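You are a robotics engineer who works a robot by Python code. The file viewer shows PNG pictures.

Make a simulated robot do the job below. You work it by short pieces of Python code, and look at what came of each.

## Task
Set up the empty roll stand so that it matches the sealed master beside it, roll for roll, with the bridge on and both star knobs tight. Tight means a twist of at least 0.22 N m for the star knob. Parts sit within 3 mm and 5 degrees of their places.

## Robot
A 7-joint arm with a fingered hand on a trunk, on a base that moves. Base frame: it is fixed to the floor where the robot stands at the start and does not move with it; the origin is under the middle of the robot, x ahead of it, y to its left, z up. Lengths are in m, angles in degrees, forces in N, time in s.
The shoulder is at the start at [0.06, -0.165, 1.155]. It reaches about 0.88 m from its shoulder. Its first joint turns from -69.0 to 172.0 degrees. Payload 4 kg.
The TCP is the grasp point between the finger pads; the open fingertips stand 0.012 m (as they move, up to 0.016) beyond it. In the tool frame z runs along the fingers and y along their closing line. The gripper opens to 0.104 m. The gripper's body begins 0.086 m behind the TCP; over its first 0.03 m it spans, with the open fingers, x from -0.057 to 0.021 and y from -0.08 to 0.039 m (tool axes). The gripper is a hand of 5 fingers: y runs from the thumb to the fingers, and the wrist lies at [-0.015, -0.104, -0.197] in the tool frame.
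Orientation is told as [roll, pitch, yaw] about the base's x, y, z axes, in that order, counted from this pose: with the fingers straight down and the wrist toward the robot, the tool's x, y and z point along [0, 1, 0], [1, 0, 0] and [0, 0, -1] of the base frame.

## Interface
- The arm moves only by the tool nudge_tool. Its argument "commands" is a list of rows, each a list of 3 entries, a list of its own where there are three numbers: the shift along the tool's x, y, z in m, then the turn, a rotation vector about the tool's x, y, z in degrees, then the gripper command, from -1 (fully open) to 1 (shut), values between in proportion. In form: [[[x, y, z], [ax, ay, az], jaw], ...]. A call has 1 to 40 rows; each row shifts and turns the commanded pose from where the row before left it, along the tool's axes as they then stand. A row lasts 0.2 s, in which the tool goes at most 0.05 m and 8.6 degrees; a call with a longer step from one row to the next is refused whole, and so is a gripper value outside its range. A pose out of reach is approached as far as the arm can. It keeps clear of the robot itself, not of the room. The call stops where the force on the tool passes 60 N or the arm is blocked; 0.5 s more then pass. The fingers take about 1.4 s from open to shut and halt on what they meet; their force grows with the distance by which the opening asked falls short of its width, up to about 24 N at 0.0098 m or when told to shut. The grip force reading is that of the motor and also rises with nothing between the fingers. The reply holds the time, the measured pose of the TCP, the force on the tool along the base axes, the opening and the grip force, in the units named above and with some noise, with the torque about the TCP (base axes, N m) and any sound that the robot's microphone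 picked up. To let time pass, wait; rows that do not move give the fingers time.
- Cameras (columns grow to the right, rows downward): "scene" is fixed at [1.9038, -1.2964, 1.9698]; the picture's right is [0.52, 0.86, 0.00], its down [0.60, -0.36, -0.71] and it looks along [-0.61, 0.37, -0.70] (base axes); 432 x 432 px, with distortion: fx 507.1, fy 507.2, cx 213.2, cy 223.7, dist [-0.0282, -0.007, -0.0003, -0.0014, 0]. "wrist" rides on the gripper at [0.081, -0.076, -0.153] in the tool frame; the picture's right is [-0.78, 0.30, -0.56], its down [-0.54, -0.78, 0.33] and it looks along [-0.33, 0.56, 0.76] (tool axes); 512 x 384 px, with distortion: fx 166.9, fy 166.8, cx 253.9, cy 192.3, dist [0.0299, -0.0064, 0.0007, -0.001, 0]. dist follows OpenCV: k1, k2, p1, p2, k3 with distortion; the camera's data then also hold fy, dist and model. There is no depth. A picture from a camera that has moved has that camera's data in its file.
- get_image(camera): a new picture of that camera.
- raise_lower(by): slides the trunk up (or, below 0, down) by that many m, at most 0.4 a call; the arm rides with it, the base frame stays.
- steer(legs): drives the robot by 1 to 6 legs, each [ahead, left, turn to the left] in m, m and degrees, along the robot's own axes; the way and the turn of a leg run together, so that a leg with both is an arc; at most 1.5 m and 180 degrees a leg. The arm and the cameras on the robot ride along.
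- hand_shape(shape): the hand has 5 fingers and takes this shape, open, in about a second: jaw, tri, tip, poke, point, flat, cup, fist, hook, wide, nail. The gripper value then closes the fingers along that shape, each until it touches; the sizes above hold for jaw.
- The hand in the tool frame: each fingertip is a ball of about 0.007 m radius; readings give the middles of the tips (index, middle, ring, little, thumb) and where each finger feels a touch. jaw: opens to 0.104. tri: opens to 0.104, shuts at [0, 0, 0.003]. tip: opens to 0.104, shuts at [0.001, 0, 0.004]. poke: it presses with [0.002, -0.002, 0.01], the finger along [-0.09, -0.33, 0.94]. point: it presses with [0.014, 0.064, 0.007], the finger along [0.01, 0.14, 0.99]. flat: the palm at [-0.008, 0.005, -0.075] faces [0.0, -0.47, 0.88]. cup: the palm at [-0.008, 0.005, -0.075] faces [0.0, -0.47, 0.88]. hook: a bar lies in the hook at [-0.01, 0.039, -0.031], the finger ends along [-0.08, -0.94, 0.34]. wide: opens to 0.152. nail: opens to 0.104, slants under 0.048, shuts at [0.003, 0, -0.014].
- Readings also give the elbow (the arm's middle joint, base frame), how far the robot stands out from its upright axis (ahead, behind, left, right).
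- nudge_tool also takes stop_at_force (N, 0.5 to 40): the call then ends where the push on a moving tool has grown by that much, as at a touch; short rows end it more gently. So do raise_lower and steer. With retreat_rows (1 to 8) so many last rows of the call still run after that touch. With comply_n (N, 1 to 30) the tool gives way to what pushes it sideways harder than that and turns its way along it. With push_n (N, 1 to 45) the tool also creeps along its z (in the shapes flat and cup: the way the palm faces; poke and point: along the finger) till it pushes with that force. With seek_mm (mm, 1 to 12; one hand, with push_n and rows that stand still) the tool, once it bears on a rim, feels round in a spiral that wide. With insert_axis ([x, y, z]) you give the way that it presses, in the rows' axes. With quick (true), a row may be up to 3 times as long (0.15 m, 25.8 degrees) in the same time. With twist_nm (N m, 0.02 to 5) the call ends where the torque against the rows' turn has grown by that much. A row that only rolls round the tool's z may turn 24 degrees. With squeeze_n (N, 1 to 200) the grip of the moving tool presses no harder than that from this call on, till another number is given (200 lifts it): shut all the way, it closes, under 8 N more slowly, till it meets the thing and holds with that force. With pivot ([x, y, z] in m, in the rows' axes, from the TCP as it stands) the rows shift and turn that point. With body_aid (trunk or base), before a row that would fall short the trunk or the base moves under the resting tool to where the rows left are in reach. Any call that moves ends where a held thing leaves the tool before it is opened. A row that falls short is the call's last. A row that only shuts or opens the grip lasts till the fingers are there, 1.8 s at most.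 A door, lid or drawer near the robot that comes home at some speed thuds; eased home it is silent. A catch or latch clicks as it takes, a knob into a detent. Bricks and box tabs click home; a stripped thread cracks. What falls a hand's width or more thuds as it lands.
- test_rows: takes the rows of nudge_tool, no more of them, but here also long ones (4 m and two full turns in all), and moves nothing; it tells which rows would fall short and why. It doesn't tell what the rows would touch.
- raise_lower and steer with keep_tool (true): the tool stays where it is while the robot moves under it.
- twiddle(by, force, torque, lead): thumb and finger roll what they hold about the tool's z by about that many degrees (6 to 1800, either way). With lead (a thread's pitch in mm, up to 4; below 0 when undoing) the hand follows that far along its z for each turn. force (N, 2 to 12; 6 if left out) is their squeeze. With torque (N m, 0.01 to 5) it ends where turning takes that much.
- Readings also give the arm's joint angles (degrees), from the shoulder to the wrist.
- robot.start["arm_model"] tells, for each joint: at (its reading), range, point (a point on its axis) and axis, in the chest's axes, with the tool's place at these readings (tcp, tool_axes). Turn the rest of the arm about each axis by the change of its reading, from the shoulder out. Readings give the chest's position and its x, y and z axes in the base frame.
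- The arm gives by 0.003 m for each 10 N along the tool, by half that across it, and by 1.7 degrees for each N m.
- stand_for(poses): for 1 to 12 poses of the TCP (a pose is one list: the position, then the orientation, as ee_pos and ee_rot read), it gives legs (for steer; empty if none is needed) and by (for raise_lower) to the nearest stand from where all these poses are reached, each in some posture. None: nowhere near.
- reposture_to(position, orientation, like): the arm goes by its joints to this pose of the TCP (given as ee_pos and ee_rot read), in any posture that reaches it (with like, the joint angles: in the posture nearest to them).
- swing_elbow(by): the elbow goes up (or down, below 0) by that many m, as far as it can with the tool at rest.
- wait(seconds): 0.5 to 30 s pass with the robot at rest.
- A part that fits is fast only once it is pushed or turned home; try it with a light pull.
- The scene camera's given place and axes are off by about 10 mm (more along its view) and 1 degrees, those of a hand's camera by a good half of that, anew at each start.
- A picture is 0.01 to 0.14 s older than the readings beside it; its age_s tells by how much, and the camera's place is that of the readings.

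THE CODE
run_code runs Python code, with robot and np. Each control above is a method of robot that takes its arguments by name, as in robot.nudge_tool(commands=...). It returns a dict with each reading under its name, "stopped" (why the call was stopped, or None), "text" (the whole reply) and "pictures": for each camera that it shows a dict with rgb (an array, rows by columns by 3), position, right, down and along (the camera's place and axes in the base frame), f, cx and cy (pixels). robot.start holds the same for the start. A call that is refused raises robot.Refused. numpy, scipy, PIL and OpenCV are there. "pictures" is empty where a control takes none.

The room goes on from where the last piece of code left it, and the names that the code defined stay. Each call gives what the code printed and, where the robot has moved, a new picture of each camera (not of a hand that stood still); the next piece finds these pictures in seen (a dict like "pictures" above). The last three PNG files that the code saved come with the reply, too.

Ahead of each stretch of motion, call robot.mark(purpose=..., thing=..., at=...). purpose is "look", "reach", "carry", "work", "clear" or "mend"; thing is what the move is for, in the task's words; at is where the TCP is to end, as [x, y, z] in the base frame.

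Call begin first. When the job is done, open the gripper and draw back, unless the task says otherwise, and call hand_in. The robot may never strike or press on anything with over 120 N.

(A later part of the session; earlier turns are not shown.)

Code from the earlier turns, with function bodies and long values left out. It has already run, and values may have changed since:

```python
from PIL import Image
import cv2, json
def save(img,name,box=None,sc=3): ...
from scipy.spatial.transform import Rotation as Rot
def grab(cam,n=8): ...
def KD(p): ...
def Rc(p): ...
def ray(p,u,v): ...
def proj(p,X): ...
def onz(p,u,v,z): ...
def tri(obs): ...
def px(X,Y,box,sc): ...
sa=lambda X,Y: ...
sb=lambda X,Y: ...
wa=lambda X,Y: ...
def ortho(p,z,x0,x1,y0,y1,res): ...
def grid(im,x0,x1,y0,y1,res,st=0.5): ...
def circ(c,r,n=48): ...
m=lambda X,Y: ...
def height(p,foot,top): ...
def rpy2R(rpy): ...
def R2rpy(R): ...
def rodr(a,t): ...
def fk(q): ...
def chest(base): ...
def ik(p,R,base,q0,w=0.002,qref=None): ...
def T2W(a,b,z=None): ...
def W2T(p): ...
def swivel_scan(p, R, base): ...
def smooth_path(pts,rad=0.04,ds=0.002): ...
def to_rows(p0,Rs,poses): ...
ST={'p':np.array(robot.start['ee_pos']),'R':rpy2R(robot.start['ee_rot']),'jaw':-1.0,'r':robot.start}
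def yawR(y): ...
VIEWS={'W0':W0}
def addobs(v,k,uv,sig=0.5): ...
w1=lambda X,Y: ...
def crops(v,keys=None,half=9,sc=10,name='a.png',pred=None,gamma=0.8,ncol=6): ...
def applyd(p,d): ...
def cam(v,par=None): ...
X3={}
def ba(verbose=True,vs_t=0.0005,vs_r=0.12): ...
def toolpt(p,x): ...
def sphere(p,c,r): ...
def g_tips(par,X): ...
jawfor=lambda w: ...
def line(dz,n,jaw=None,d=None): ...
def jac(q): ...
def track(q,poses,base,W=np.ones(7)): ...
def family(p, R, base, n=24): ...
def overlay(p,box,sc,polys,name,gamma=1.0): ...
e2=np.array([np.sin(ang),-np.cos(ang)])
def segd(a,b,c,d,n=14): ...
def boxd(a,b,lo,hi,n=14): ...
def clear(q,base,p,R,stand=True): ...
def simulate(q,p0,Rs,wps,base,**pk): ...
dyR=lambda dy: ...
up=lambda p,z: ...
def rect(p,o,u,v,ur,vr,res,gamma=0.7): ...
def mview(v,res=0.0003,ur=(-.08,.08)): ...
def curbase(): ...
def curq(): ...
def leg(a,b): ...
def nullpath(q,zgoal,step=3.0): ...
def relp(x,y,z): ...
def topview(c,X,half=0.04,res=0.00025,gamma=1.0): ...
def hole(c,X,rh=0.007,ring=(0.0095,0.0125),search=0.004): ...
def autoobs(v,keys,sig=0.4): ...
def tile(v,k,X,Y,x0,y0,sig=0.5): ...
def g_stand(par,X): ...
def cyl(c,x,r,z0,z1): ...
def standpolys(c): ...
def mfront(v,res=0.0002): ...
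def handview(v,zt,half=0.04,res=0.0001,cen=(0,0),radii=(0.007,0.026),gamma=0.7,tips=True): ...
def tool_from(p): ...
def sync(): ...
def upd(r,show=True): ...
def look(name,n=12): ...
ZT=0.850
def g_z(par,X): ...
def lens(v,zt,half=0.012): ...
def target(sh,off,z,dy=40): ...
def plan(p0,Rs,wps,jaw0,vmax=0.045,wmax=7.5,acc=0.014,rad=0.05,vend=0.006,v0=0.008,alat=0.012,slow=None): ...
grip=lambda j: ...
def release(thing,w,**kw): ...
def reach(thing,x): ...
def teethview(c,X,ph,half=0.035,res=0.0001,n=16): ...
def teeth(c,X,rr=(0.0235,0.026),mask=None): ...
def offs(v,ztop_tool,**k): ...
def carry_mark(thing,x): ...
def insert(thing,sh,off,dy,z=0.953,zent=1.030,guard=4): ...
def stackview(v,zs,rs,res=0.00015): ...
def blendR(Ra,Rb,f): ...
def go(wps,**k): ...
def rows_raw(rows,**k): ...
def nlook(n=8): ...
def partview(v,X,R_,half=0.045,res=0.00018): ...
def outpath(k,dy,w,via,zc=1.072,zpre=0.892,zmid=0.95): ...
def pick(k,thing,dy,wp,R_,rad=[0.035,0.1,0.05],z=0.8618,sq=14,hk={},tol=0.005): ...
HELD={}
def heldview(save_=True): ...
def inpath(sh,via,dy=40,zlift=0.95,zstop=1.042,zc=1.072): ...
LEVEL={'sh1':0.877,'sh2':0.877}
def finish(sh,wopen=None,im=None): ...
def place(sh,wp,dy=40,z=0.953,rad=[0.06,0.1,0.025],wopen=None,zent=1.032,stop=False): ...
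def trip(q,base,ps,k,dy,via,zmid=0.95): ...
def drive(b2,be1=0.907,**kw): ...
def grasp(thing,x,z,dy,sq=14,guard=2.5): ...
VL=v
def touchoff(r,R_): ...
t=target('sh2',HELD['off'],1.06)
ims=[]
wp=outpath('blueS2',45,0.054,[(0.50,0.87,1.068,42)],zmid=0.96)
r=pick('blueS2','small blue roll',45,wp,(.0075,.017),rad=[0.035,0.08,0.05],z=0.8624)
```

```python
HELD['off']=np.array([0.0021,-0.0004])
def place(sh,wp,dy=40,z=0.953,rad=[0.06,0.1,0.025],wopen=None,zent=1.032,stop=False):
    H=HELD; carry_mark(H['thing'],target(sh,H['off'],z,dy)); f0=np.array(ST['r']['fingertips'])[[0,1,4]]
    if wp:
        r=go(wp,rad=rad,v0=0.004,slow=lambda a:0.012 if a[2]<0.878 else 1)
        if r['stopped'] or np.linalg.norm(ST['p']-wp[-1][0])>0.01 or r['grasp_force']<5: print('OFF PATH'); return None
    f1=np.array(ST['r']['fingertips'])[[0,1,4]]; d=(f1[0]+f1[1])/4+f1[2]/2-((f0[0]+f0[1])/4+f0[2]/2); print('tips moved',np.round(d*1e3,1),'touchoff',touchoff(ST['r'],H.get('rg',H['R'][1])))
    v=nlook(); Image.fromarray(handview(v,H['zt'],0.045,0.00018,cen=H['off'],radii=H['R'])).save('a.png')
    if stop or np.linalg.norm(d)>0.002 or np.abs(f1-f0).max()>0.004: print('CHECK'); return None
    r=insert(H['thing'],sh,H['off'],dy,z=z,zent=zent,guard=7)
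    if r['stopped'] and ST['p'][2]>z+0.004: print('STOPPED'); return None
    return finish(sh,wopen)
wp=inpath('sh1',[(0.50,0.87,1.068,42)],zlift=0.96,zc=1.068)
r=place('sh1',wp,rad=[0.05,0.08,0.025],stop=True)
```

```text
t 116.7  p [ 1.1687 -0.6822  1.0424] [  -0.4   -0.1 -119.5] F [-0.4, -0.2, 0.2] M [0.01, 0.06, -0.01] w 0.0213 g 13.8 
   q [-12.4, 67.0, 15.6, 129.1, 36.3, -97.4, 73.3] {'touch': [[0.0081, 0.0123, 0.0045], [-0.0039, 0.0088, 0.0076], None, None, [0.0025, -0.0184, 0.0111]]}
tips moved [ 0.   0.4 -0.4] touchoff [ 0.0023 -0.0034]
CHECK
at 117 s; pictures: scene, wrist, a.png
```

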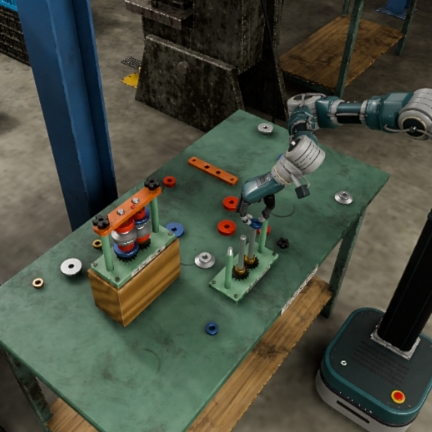

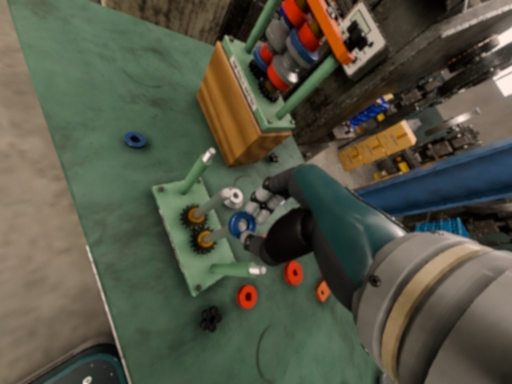

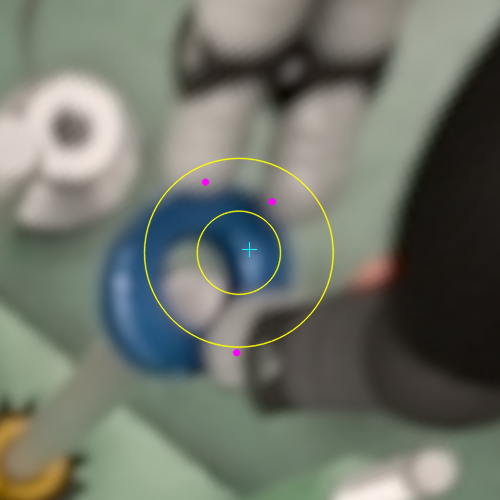

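```python
v=nlook(16); S=grab('scene',16); VIEWS['Sx']=S; p=VIEWS[v]
def ringpolys(p,cen,n,R_,h,rh=0.0068):
    n=np.array(n,float);n/=np.linalg.norm(n);a=np.cross(n,[0,1,0]);a/=np.linalg.norm(a);b=np.cross(n,a);t=np.linspace(0,2*np.pi,40)[:,None]
    W=lambda P_:p['tcp']+P_@p['R'].T
    return [W(cen+n*s*h/2+r_*(np.cos(t)*a+np.sin(t)*b)) for s,r_ in((-1,R_),(1,R_))]+[(W(cen+n*s*(h/2-.002)+rh*(np.cos(t)*a+np.sin(t)*b)),(0,255,255)) for s in(-1,1)]
def show2(cen,n,R_=.017,h=.010):
    pl=ringpolys(p,np.array(cen),n,R_,h); sh=[(x,(255,0,255)) for x in cyl(cam(v),X3['sh1'],.006,1.0,X3['sh1'][2])]
    u0=proj(cam('Sx'),toolpt(p,cen))[0].astype(int)
    Image.fromarray(np.hstack([overlay(cam(v),(218,198,274,254),13,pl+sh,None,0.6),overlay(cam('Sx'),(u0[0]-14,u0[1]-14,u0[0]+14,u0[1]+14),26,pl,None,0.6)])).save('a.png')
print(ST['r']['fingertips'])
show2((0.0045,-0.0015,0.012),(0.2,0.17,0.965))
```

```text
[[0.0098, 0.0165, 0.0038], [-0.0092, 0.0115, 0.0024], [-0.025, -0.0049, -0.0646], [-0.0364, -0.0059, -0.07], [0.0, -0.0172, 0.0029]]
at 117 s; pictures: a.png
```

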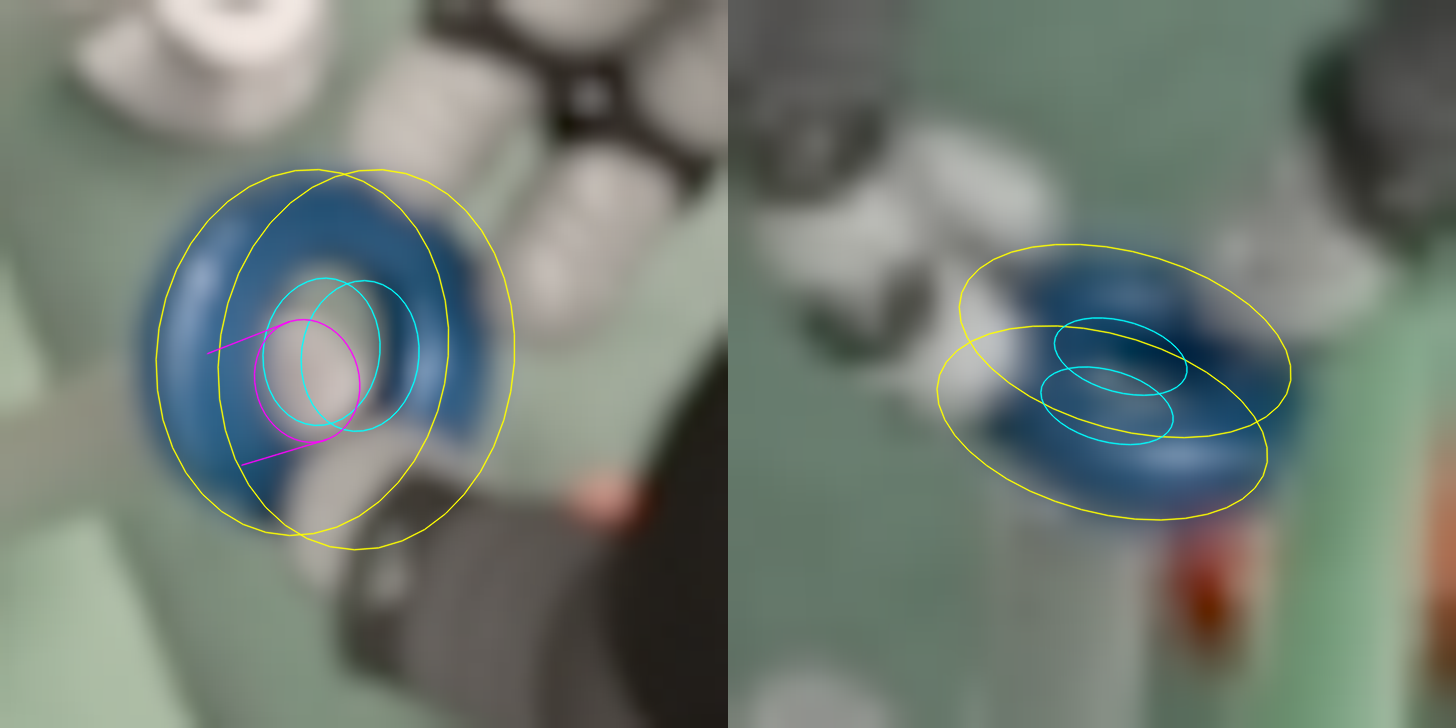

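```python
u0=proj(cam('Sx'),toolpt(p,(0.0045,-0.0015,0.012)))[0].astype(int)
Xc,e=tri([(cam(v),*px(313,352,(218,198),13)),(cam('Sx'),*px(415,392,(u0[0]-14,u0[1]-14),26))]); cen=p['R'].T@(Xc-p['tcp']); print(Xc,e,cen)
d=ray(cam(v),*px(313,352,(218,198),13)); o=cam(v)['position']
for z in(0.010,0.012,0.014,0.016):
    X=o+d*((p['tcp'][2]-z)-o[2])/d[2]; print(z,p['R'].T@(X-p['tcp']),X-X3['sh1'])
show2(cen,(0.2,0.17,0.965))
```

```text
[ 1.1777 -0.6828  1.0325] [array([-0.,  0.]), array([-0., -0.])] [ 0.0082 -0.0039  0.0098]
0.01 [ 0.0081 -0.0038  0.0099] [ 0.0084 -0.0001  0.0152]
0.012 [ 0.0072 -0.0029  0.012 ] [ 0.0071 -0.0005  0.0132]
0.014 [ 0.0064 -0.002   0.014 ] [ 0.0059 -0.0008  0.0112]
0.016 [ 0.0055 -0.0011  0.016 ] [ 0.0047 -0.0011  0.0092]
at 117 s; pictures: a.png
```

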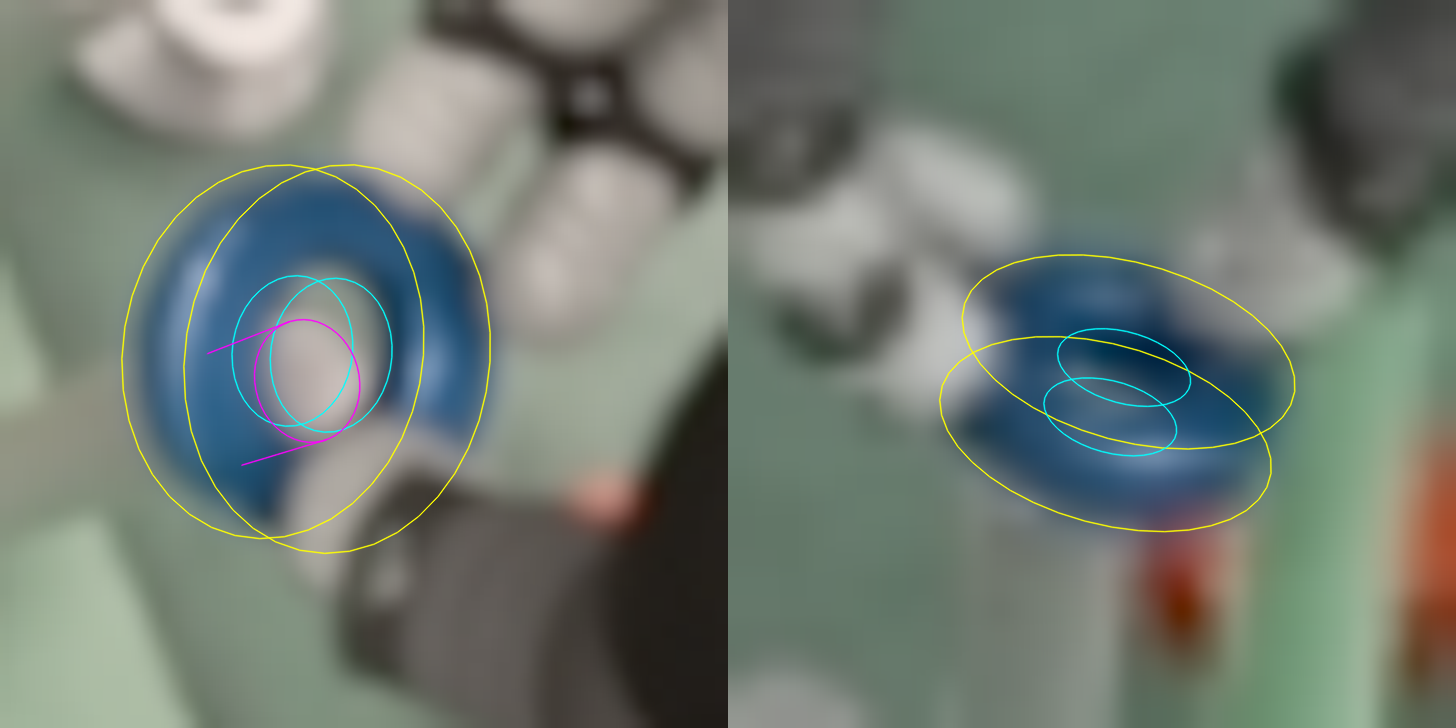

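```python
cen=np.array([0.0078,-0.0036,0.0103]); Rl=dyR(40)@Rot.from_rotvec([3.4,-2,0],degrees=True).as_matrix()
T=lambda z:up(X3['sh1'],z)-Rl@cen
carry_mark('small blue roll',T(0.95))
r=go([(T(1.029),Rl,None),(T(1.024),None,None),(T(0.955),None,None)],kw=dict(stop_at_force=5),vmax=0.008,rad=0.003)
v=nlook(); S=grab('scene',6); VIEWS['Sx']=S; p=VIEWS[v]; show2(cen,(0.1,0.17,0.98))
```

```text
t 118.5 stopped in row 5: the force on the tool changed by as much as was asked; the commanded pose now lies on the row's line, as far along as the tool got p [ 1.1589 -0.6828  1.027 ] [  -2.     3.3 -119.6] F [0.2, 0.4, 1.3] M [0.01, -0.02, 0.0] w 0.0206 g 14.8 
   q [-12.1, 66.8, 14.4, 125.6, 38.3, -96.6, 71.0] {'touch': [[0.0084, 0.0123, 0.004], [-0.0044, 0.0074, 0.0077], None, None, [0.0022, -0.0192, 0.0099]]}
at 118 s; pictures: scene, wrist, a.png
```

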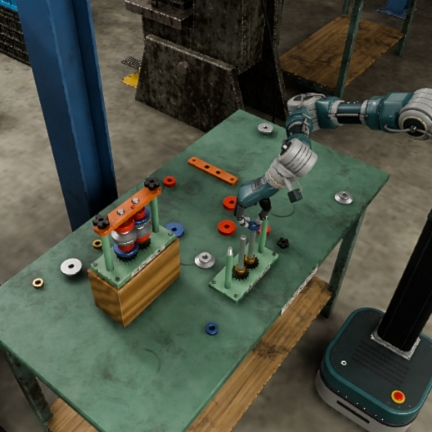

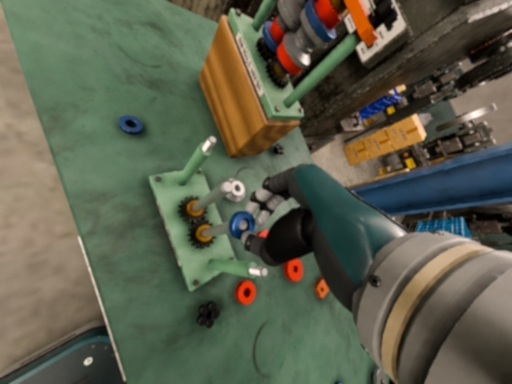

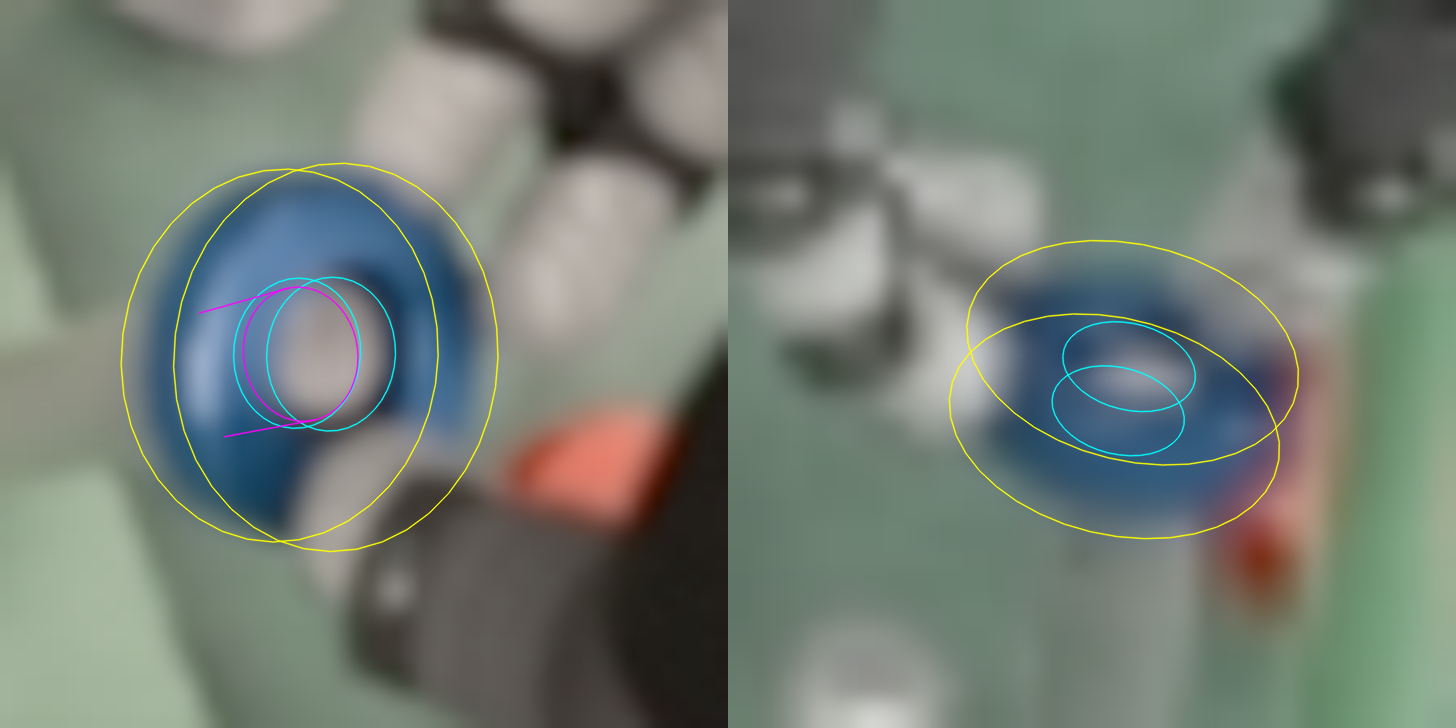

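```python
t=ST['p'].copy()
r=go([(t-[0,0,0.014],Rl,None)],kw=dict(stop_at_force=8,squeeze_n=7),vmax=0.003)
v=nlook(); S=grab('scene',6); VIEWS['Sx']=S; p=VIEWS[v]; show2(cen,(0.1,0.17,0.98))
```

```text
t 119.8 stopped in row 4: the force on the tool changed by as much as was asked; the commanded pose now lies on the row's line, as far along as the tool got p [ 1.1595 -0.6831  1.0264] [  -2.1    3.3 -119.6] F [-0.2, 0.8, 1.8] M [0.04, -0.02, 0.04] w 0.0212 g 7.9 
   q [-12.0, 66.7, 14.4, 125.3, 38.1, -96.5, 70.7] {'touch': [[0.0083, 0.0118, 0.0057], None, None, None, [0.0021, -0.0194, 0.0106]]}
at 120 s; pictures: scene, wrist, a.png
```

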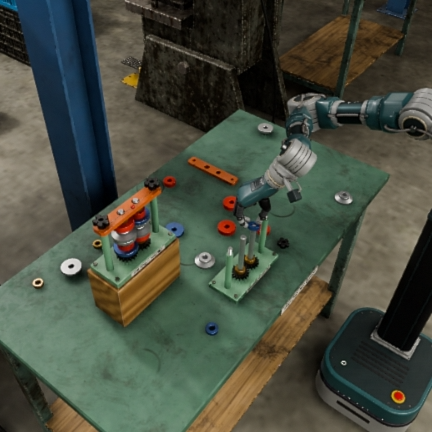

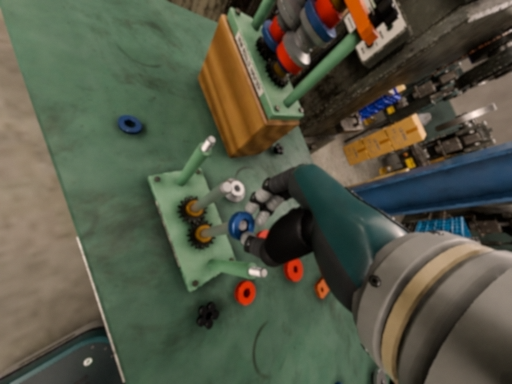

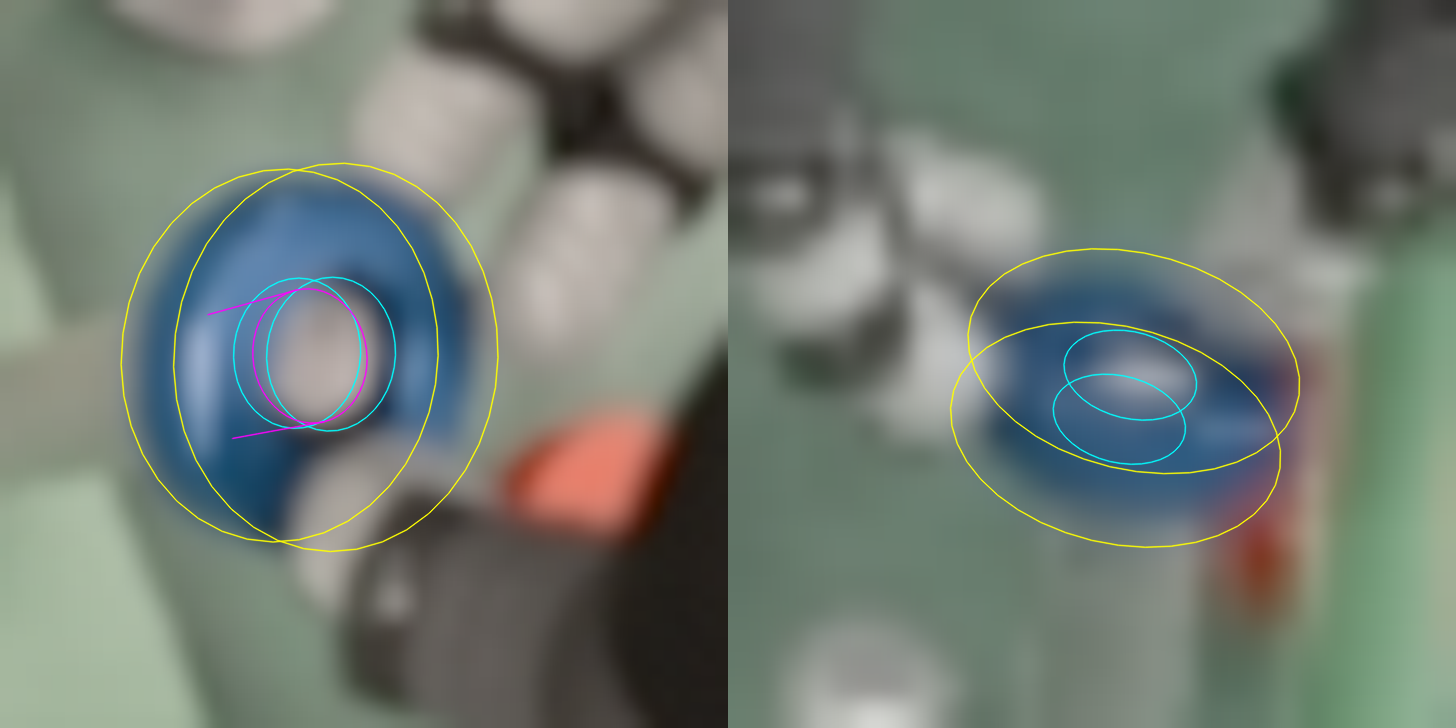

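```python
r=finish('sh1',0.046); print(r['text'].split('\n')[-3:])
```

```text
t 120.8  p [ 1.1592 -0.6841  1.0228] [  -2.1    3.4 -119.8] F [0.1, -0.6, 0.2] M [0.04, 0.0, 0.01] w 0.0466 g 0.0 
   q [-11.8, 66.7, 13.7, 125.3, 37.9, -96.4, 71.0] {'mean force': [0.05, 0.42, 1.59]}
{'sh1': np.float64(0.8971329480305165), 'sh2': np.float64(0.888), 'sh1r': 0.017, 'sh2r': 0.014}
['stands out: [0.455, 0.24, 0.24, 0.561]', 'chest position: [1.41, -0.1616, 1.2918]', 'chest axes: [[0.3476, -0.9376, -0.0011], [0.9376, 0.3476, 0.0038], [-0.0032, -0.0023, 1.0]]']
at 121 s; pictures: scene, wrist, b.png
```

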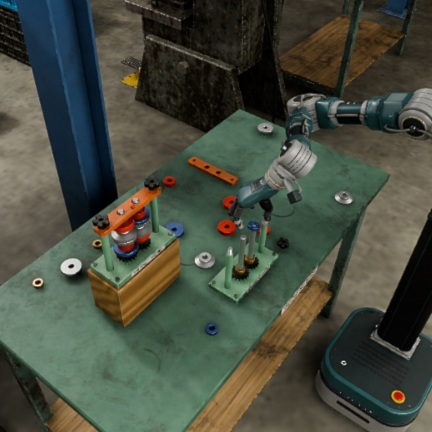

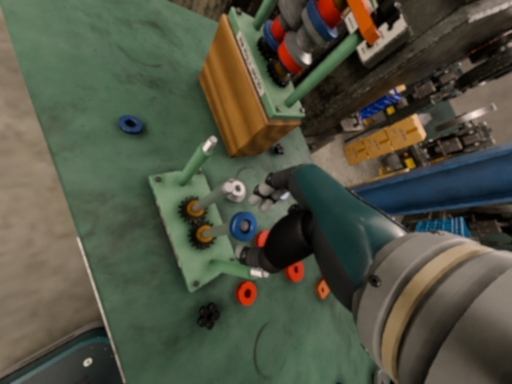

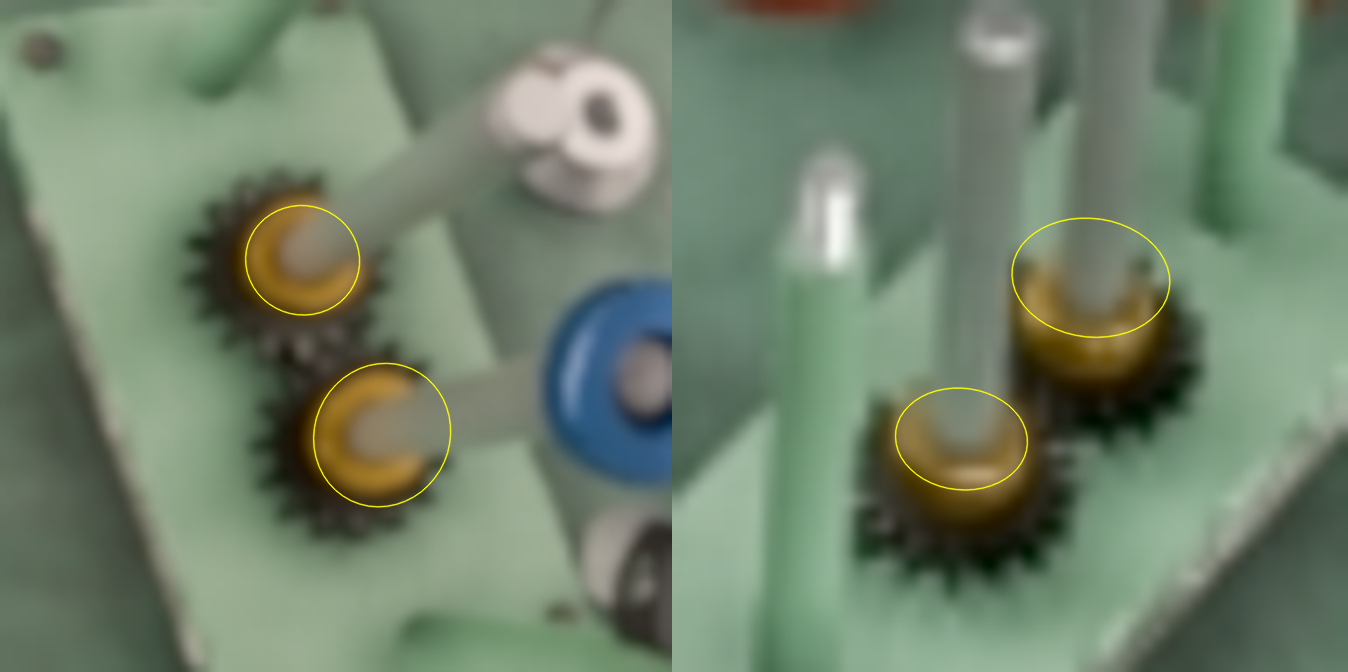

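```python
v=nlook(16); S=grab('scene',16); VIEWS['Sx']=S; p=VIEWS[v]
def bluemask(c,box,sc):
    im=overlay(c,box,sc,[],None,1.0).astype(float); return np.clip(((im[...,2]-im[...,0])/(im.sum(2)+30)-0.04)/0.10,0,1)
def sil(c,box,sc,cen,n,R_,h,shape):
    n=n/np.linalg.norm(n);a=np.cross(n,[0,1,0]);a/=np.linalg.norm(a);b=np.cross(n,a);t=np.linspace(0,2*np.pi,60)[:,None];e=np.cos(t)*a+np.sin(t)*b
    P_=np.vstack([cen+n*s+r_*e for s,r_ in((-h/2,R_-.001),(-h/2+.001,R_),(h/2-.001,R_),(h/2,R_-.001))]); uv=(proj(c,P_)-np.array(box[:2])+.5)*sc-.5
    m=np.zeros(shape,np.uint8); cv2.fillConvexPoly(m,np.round(cv2.convexHull(uv.astype(np.float32))*16).astype(np.int32),255,cv2.LINE_AA,4)
    return cv2.GaussianBlur(m/255.,(0,0),sc*0.6),P_
bw=tuple(int(a) for a in np.r_[proj(cam(v),X3['sh1'])[0]-24,proj(cam(v),X3['sh1'])[0]-24+48]); bs=tuple(int(a) for a in np.r_[proj(cam('Sx'),X3['sh1'])[0]-12,proj(cam('Sx'),X3['sh1'])[0]+12])
data=[(cam(v),bw,8),(cam('Sx'),bs,16)]; M=[]
for c,b,s_ in data:
    m=bluemask(c,b,s_); cs_,_=cv2.findContours((m>.5).astype(np.uint8),cv2.RETR_EXTERNAL,cv2.CHAIN_APPROX_NONE); f=np.zeros(m.shape,np.uint8); cv2.fillConvexPoly(f,cv2.convexHull(max(cs_,key=cv2.contourArea)),1); M.append(cv2.GaussianBlur(f.astype(float),(0,0),s_*.6))
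def f(x): return np.concatenate([(sil(c,b,s_,x[:3],np.array([x[3],x[4],1]),x[5],x[6],m.shape)[0]-m)[::3,::3].ravel() for (c,b,s_),m in zip(data,M)]+[[(x[6]-.01)*3000]])
from scipy.optimize import minimize
x0=np.r_[X3['sh1'],0,0,.017,.01]; scl=np.r_[[.002]*3,.15,.15,.001,.001]
s=minimize(lambda y:(f(x0+y*scl)**2).sum(),np.zeros(7),method='Powell',options=dict(xtol=.02,ftol=1e-3)); xr=x0+s.x*scl; print(xr,xr[:3]-X3['sh1'],s.fun)
nW=np.array([xr[3],xr[4],1]);nW/=np.linalg.norm(nW); print('tilt',np.degrees(np.arccos(nW[2])),'in tool dy40 (down normal)',dyR(40).T@(-nW))
ims=[]
for c,b,s_ in data:
    P_=sil(c,b,s_,xr[:3],nW,xr[5],xr[6],(9,9))[1]; ims.append(overlay(c,b,s_*1.75,[P_[60:120],P_[180:]],None,0.6))
Image.fromarray(np.hstack(ims)).save('a.png')
```

```text
[ 1.1678 -0.6825  1.0164 -0.0169  0.1026  0.0169  0.0102] [-0.0014  0.0003 -0.0008] 57.39399649160012
tilt 5.934798122200904 in tool dy40 (down normal) [0.065  0.0804 0.9946]
at 121 s; pictures: a.png
```

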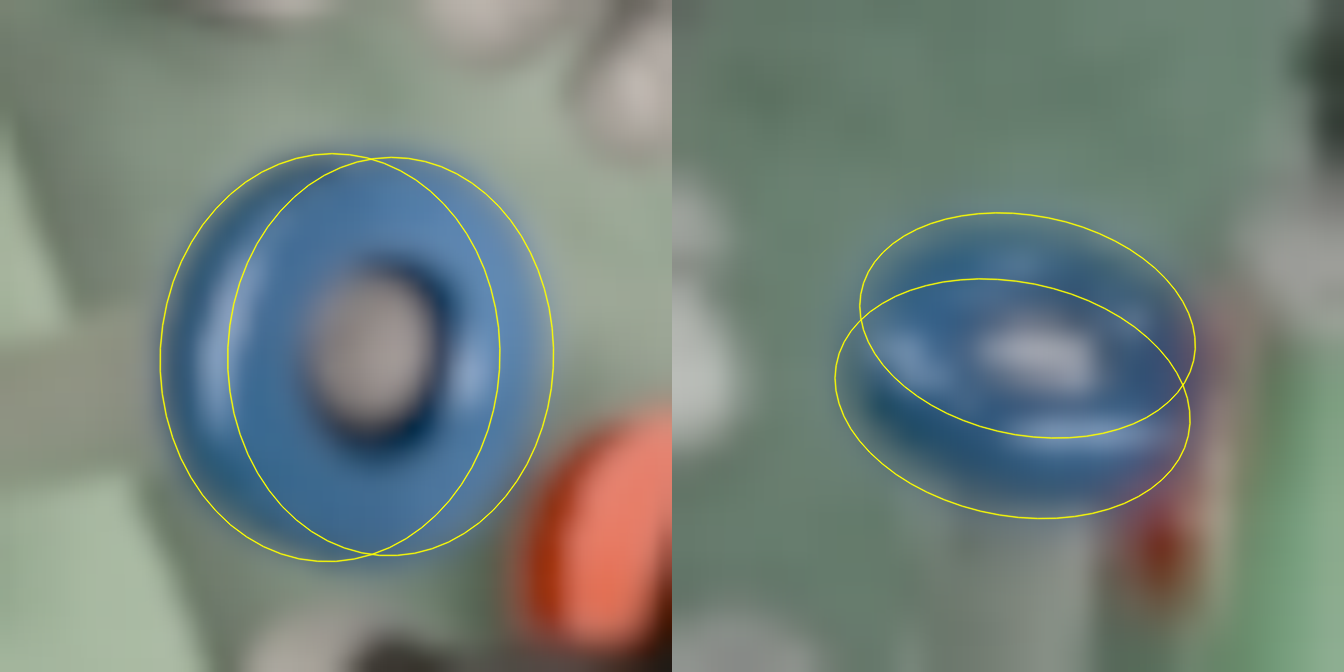

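```python
Rg=dyR(40)@Rot.from_rotvec([-5.5,3.7,0],degrees=True).as_matrix(); cg=np.array([0,-0.0003,0.0036]); Xr=up(X3['sh1'],1.0164)+[-0.0006,0.0002,0]
robot.mark(purpose='mend',thing='small blue roll',at=[float(a) for a in up(X3['sh1'],0.953)])
r=go([(Xr-Rg@cg,Rg,None)],vmax=0.008,wmax=4)
r=rows_raw(grip(1.0)+grip(1.0),squeeze_n=10)
if r['grasp_force']>5:
    t=up(X3['sh1'],1.0175)-dyR(40)@cg
    r=go([(t,dyR(40),None),(up(t,1.005),None,None),(up(t,0.953),None,None)],kw=dict(stop_at_force=7),vmax=0.01,wmax=3,rad=0.001,slow=lambda a:0.004 if a[2]>1.008 else 1)
    v=nlook(); Image.fromarray(handview(v,0,0.045,0.00018,cen=(0,0),radii=(.017,))).save('a.png')
```

```text
t 121.8  p [ 1.1696 -0.6806  1.0218] [   3.6   -5.5 -119.7] F [-0.6, -0.5, -0.3] M [-0.01, 0.02, 0.02] w 0.0467 g 0.0 
   q [-20.1, 60.7, 18.5, 131.8, 25.4, -90.9, 74.0] {}
t 123.4  p [ 1.1698 -0.6823  1.0221] [   3.7   -5.5 -119.8] F [-0.5, -0.7, 0.2] M [0.02, 0.0, -0.01] w 0.0276 g 10.6 
   q [-19.8, 60.8, 18.3, 131.7, 25.6, -91.0, 74.0] {'mean force': [-0.32, -0.51, 0.02], 'touch': [[0.0083, 0.015, 0.0051], [-0.0069, 0.0135, 0.0037], None, None, [0.0005, -0.0173, 0.0015]]}
t 127.9  p [ 1.169  -0.6841  0.9525] [   0.    -0.1 -119.7] F [0.2, -1.4, 0.4] M [0.04, -0.01, -0.01] w 0.027 g 6.7 
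   q [-16.2, 59.7, 6.7, 123.5, 23.5, -86.8, 74.4] {'touch': [[0.0081, 0.0145, 0.0041], [-0.007, 0.0144, 0.0041], None, None, [0.001, -0.0178, 0.0025]]}
at 128 s; pictures: scene, wrist, a.png
```

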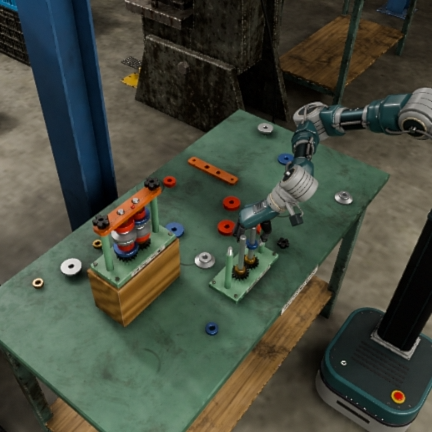

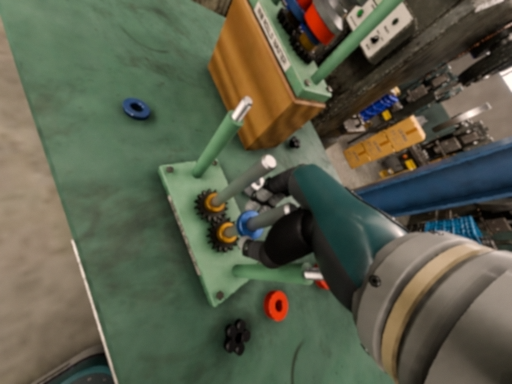

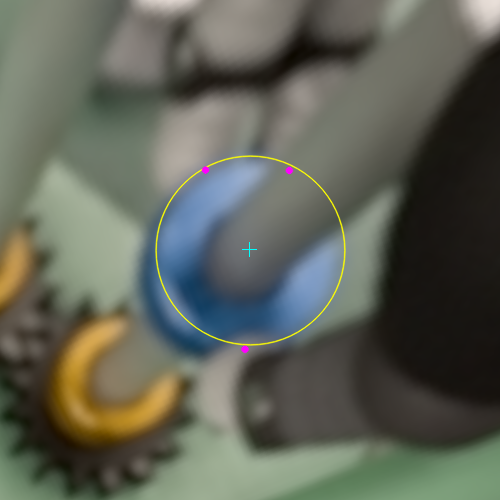

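```python
LEVEL['sh1']-=X3['blueS2'][2]-ZT
r=finish('sh1',0.045)
def grasp(thing,x,z,dy,sq=14,guard=2.5):
    reach(thing,up(x,z))
    r=go([(up(x,min(ST['p'][2]-0.004,z+0.016)),dyR(dy),None),(up(x,z),None,None)],kw=dict(stop_at_force=guard),vmax=0.01,rad=0.006)
    if r['stopped'] and ST['p'][2]>z+0.002: print('STOPPED HIGH'); return None
    r=rows_raw(grip(1.0)*3,squeeze_n=sq)
    if r['grasp_force']<0.5*sq: print('NO GRIP')
    return r
wp=outpath('blue2',40,0.08,[(0.33,0.68,1.062,40)],zmid=0.96,zc=1.068)
pp=go(wp,test=True,rad=[0.035,0.08,0.05])
```

```text
t 129.4  p [ 1.169  -0.6841  0.9525] [   0.1   -0.1 -119.7] F [0.5, -1.0, 0.4] M [-0.03, 0.04, -0.03] w 0.0448 g 0.1 
   q [-16.2, 59.7, 6.7, 123.5, 23.5, -86.8, 74.4] {'mean force': [0.23, -0.17, -0.31]}
{'sh1': np.float64(0.8971329480305165), 'sh2': np.float64(0.888), 'sh1r': 0.017, 'sh2r': 0.014}
15 every row is in reach | q [ -4.  59.  11.  70.  39. -54.  34.] margin 16 j4 clear (np.float64(0.01), 'h8-sh1') row 0 [ 1.169  -0.6841  0.967 ] end (np.float64(0.077), 'h10-block')
at 129 s; pictures: scene, wrist, b.png
```

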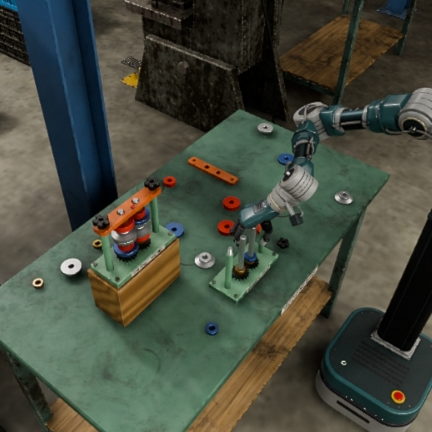

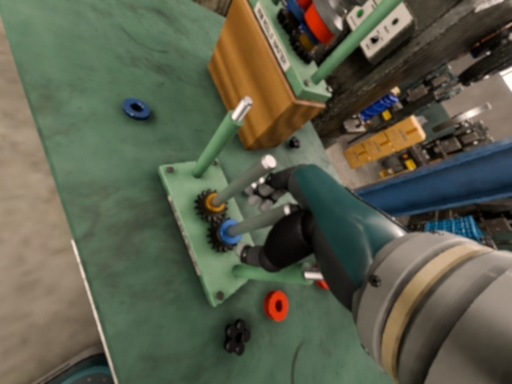

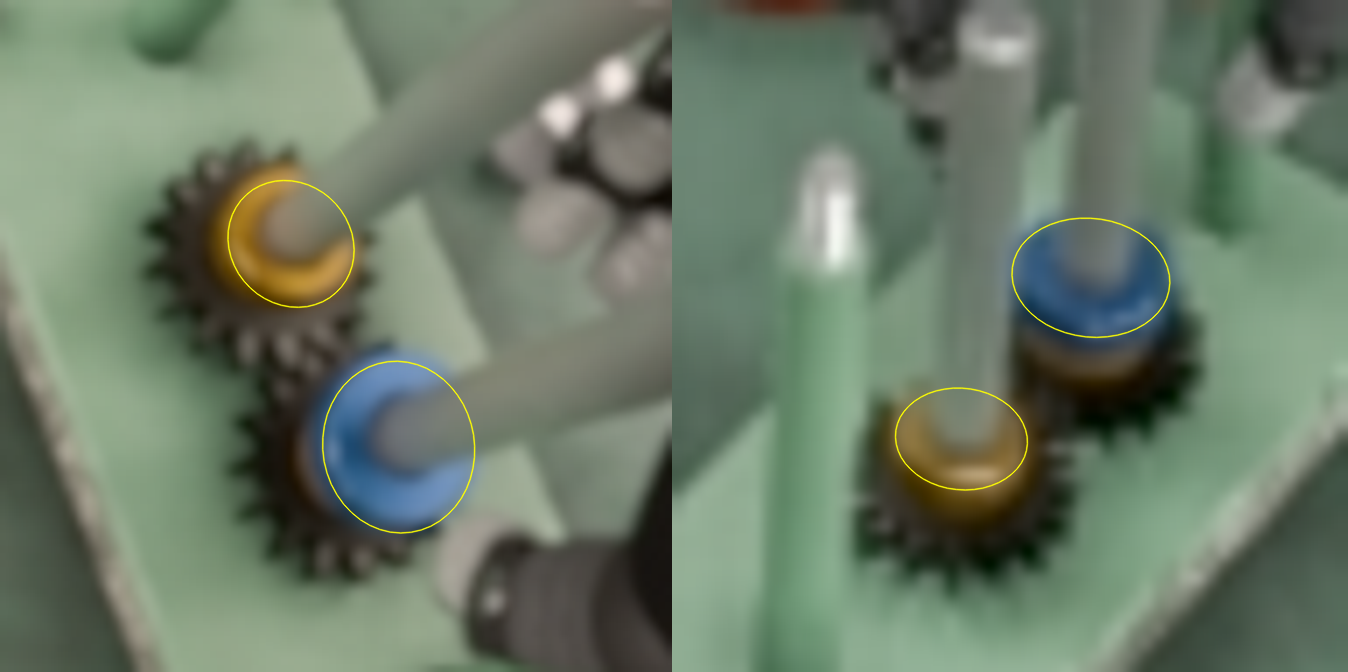

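```python
r=pick('blue2','large blue roll',40,wp,(.0075,.030),rad=[0.035,0.08,0.05],z=0.8613,sq=9)
if r: print(touchoff(r,.030),r['fingertips'])
```

```text
t 133.8  p [ 0.9355 -0.797   0.8923] [   0.1    0.1 -119.6] F [-0.6, 0.4, -0.1] M [-0.01, -0.01, -0.01] w 0.0799 g 0.1 
   q [-5.8, 59.8, 13.0, 72.4, 39.0, -54.6, 35.4] {}
W42 found [-0.1 -1.6  0. ]
t 135.6  p [ 0.9363 -0.7979  0.8613] [   0.2    0.1 -119.7] F [0.0, 0.3, 1.8] M [-0.05, 0.06, -0.01] w 0.0799 g 0.2 
   q [-3.0, 57.2, 10.0, 68.3, 37.0, -51.1, 34.6] {'touch': [None, [-0.0112, 0.0469, 0.0119], None, None, None]}
t 137.3  p [ 0.9364 -0.7978  0.8611] [   0.1    0.1 -119.7] F [-0.5, 0.0, 3.3] M [-0.09, 0.02, 0.01] w 0.0536 g 9.0 
   q [-2.9, 57.2, 9.9, 68.3, 37.0, -51.1, 34.6] {'mean force': [0.0, -0.44, 2.01], 'touch': [[0.0088, 0.0312, 0.0061], [-0.0075, 0.0293, 0.0043], None, None, [-0.001, -0.0281, 0.0021]]}
W43 off [ 0.2 -1.8] zt 0.0016
[-0.0002  0.0016] [[0.0089, 0.0344, 0.0046], [-0.008, 0.0344, 0.0047], [-0.0248, -0.0076, -0.0581], [-0.0359, -0.0072, -0.0637], [-0.0001, -0.0351, 0.0033]]
at 137 s; pictures: scene, wrist, a.png
```

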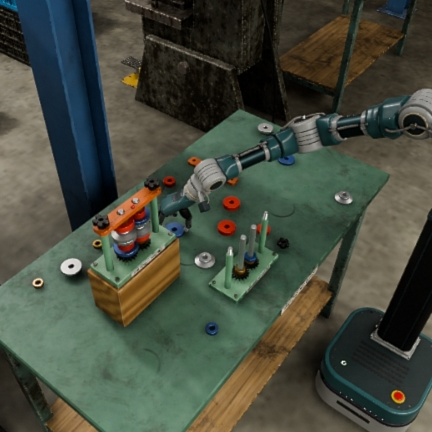

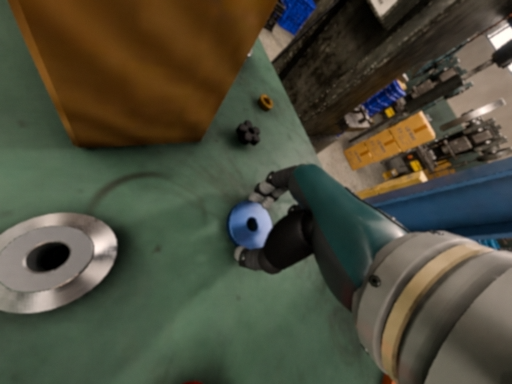

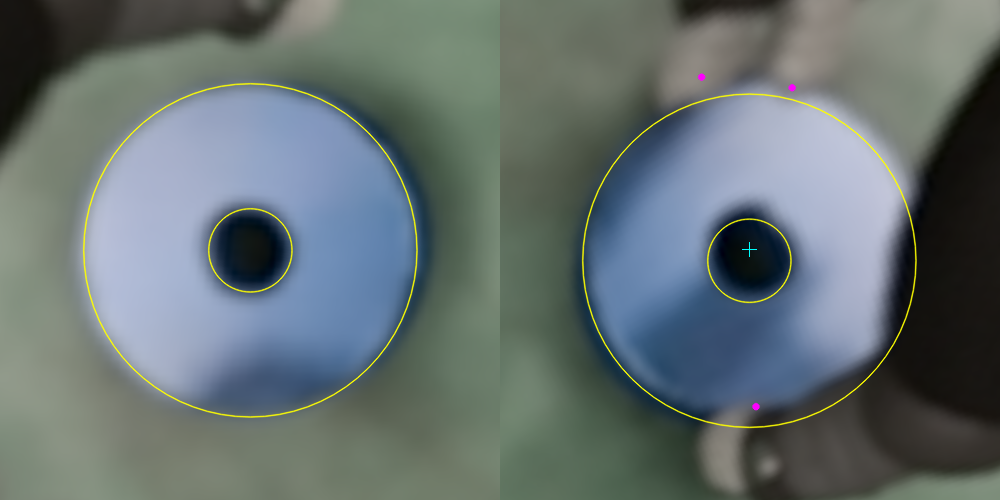

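```python
HELD['off']=np.array([0.0,0.0005])
def place(sh,wp,dy=40,z=0.953,rad=[0.06,0.1,0.025],wopen=None,zent=1.032,stop=False):
    H=HELD; carry_mark(H['thing'],target(sh,H['off'],z,dy)); f0=np.array(ST['r']['fingertips'])[[0,1,4]]
    if wp:
        r=go(wp,rad=rad,v0=0.004,slow=lambda a:0.012 if a[2]<0.878 else 1)
        if r['stopped'] or np.linalg.norm(ST['p']-wp[-1][0])>0.01 or r['grasp_force']<4: print('OFF PATH'); return None
    f1=np.array(ST['r']['fingertips'])[[0,1,4]]; d=(f1[0]+f1[1])/4+f1[2]/2-((f0[0]+f0[1])/4+f0[2]/2); T_=ST['r']['touch']
    v=nlook(); Image.fromarray(handview(v,H['zt'],0.045,0.00018,cen=H['off'],radii=H['R'])).save('a.png')
    if any(T_[i] is None for i in(0,1,4)): print('CHECK touch'); return None
    print('tips moved',np.round(d*1e3,1),'touchoff',touchoff(ST['r'],H.get('rg',H['R'][1])))
    if stop or np.linalg.norm(d)>0.002 or np.abs(f1-f0).max()>0.0035 or max(T_[i][2] for i in(0,1,4))>0.0065: print('CHECK'); return None
    r=insert(H['thing'],sh,H['off'],dy,z=z,zent=zent,guard=7)
    if r['stopped'] and ST['p'][2]>z+0.004: print('STOPPED'); return None
    return finish(sh,wopen)
wp=inpath('sh2',[(0.33,0.69,1.062,40)],zlift=0.96,zc=1.068)
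r=place('sh2',wp,rad=[0.05,0.08,0.025],stop=True)
```

```text
t 140.7  p [ 1.1877 -0.7265  1.042 ] [   0.     0.2 -119.7] F [-0.3, 0.3, -2.2] M [0.01, 0.02, -0.01] w 0.0518 g 8.9 
   q [8.4, 69.9, -5.5, 121.3, 37.5, -95.6, 75.8] {'touch': [[0.0078, 0.0277, 0.0047], [-0.0066, 0.028, 0.0048], None, None, [0.0, -0.0301, 0.0036]]}
tips moved [ 0.4 -1.1 -0.1] touchoff [ 0.0003 -0.0007]
CHECK
at 141 s; pictures: scene, wrist, a.png
```

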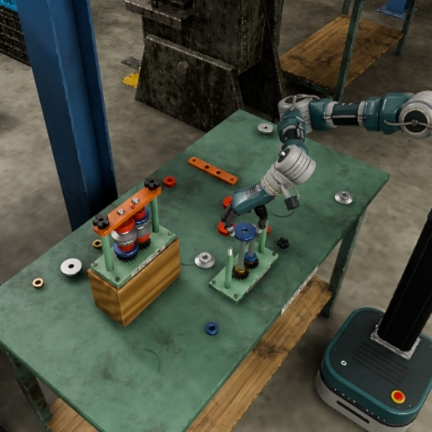

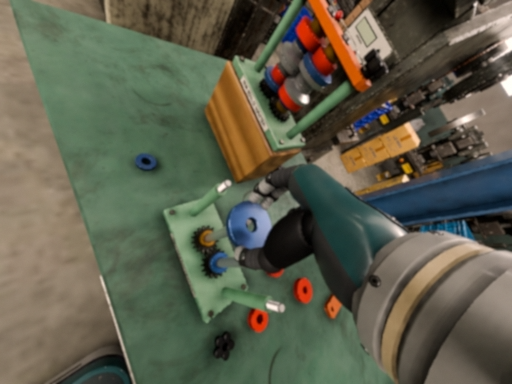

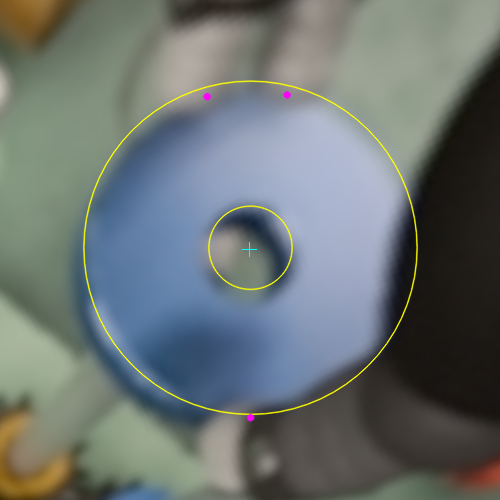

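```python
HELD['off']=np.array([0.0,-0.0007])
r=place('sh2',None)
if r:
    for k in('redL1','redL2','redS1','redS2'): X3[k][2]=0.866
    wp=outpath('redS2',15,0.060,[(0.33,0.62,1.06,28)],zmid=0.95,zc=1.068); pp=go(wp,test=True,rad=[0.035,0.08,0.05])
```

```text
tips moved [0. 0. 0.] touchoff [ 0.0003 -0.0007]
t 144.6  p [ 1.186 -0.729  0.954] [   0.3    0.2 -119.6] F [4.7, 0.0, -0.4] M [-0.01, 0.01, -0.03] w 0.0518 g 8.5 
   q [0.8, 64.6, -9.5, 116.1, 27.4, -85.4, 77.8] {'touch': [[0.0073, 0.028, 0.0041], [-0.0065, 0.028, 0.0038], None, None, [0.0002, -0.0305, 0.0023]]}
   miss [-0.1 -0.9  1. ]
t 147.2  p [ 1.1869 -0.7286  0.9527] [   0.1    0.2 -119.6] F [0.5, -0.6, 0.1] M [0.01, -0.01, -0.01] w 0.0726 g 0.0 
   q [1.5, 64.2, -10.1, 115.9, 27.0, -85.8, 77.6] {'mean force': [0.37, -0.19, -0.58]}
{'sh1': np.float64(0.8971329480305165), 'sh2': np.float64(0.8975000000000001), 'sh1r': 0.017, 'sh2r': 0.03}
19 every row is in reach | q [ -9.  61.  32.  46.  38. -51.  29.] margin 20 j6 clear (np.float64(0.006), 'h8-sh1') row 0 [ 1.1869 -0.7286  0.9673] end (np.float64(0.204), 'h10-block')
at 147 s; pictures: scene, wrist, a.png, b.png
```

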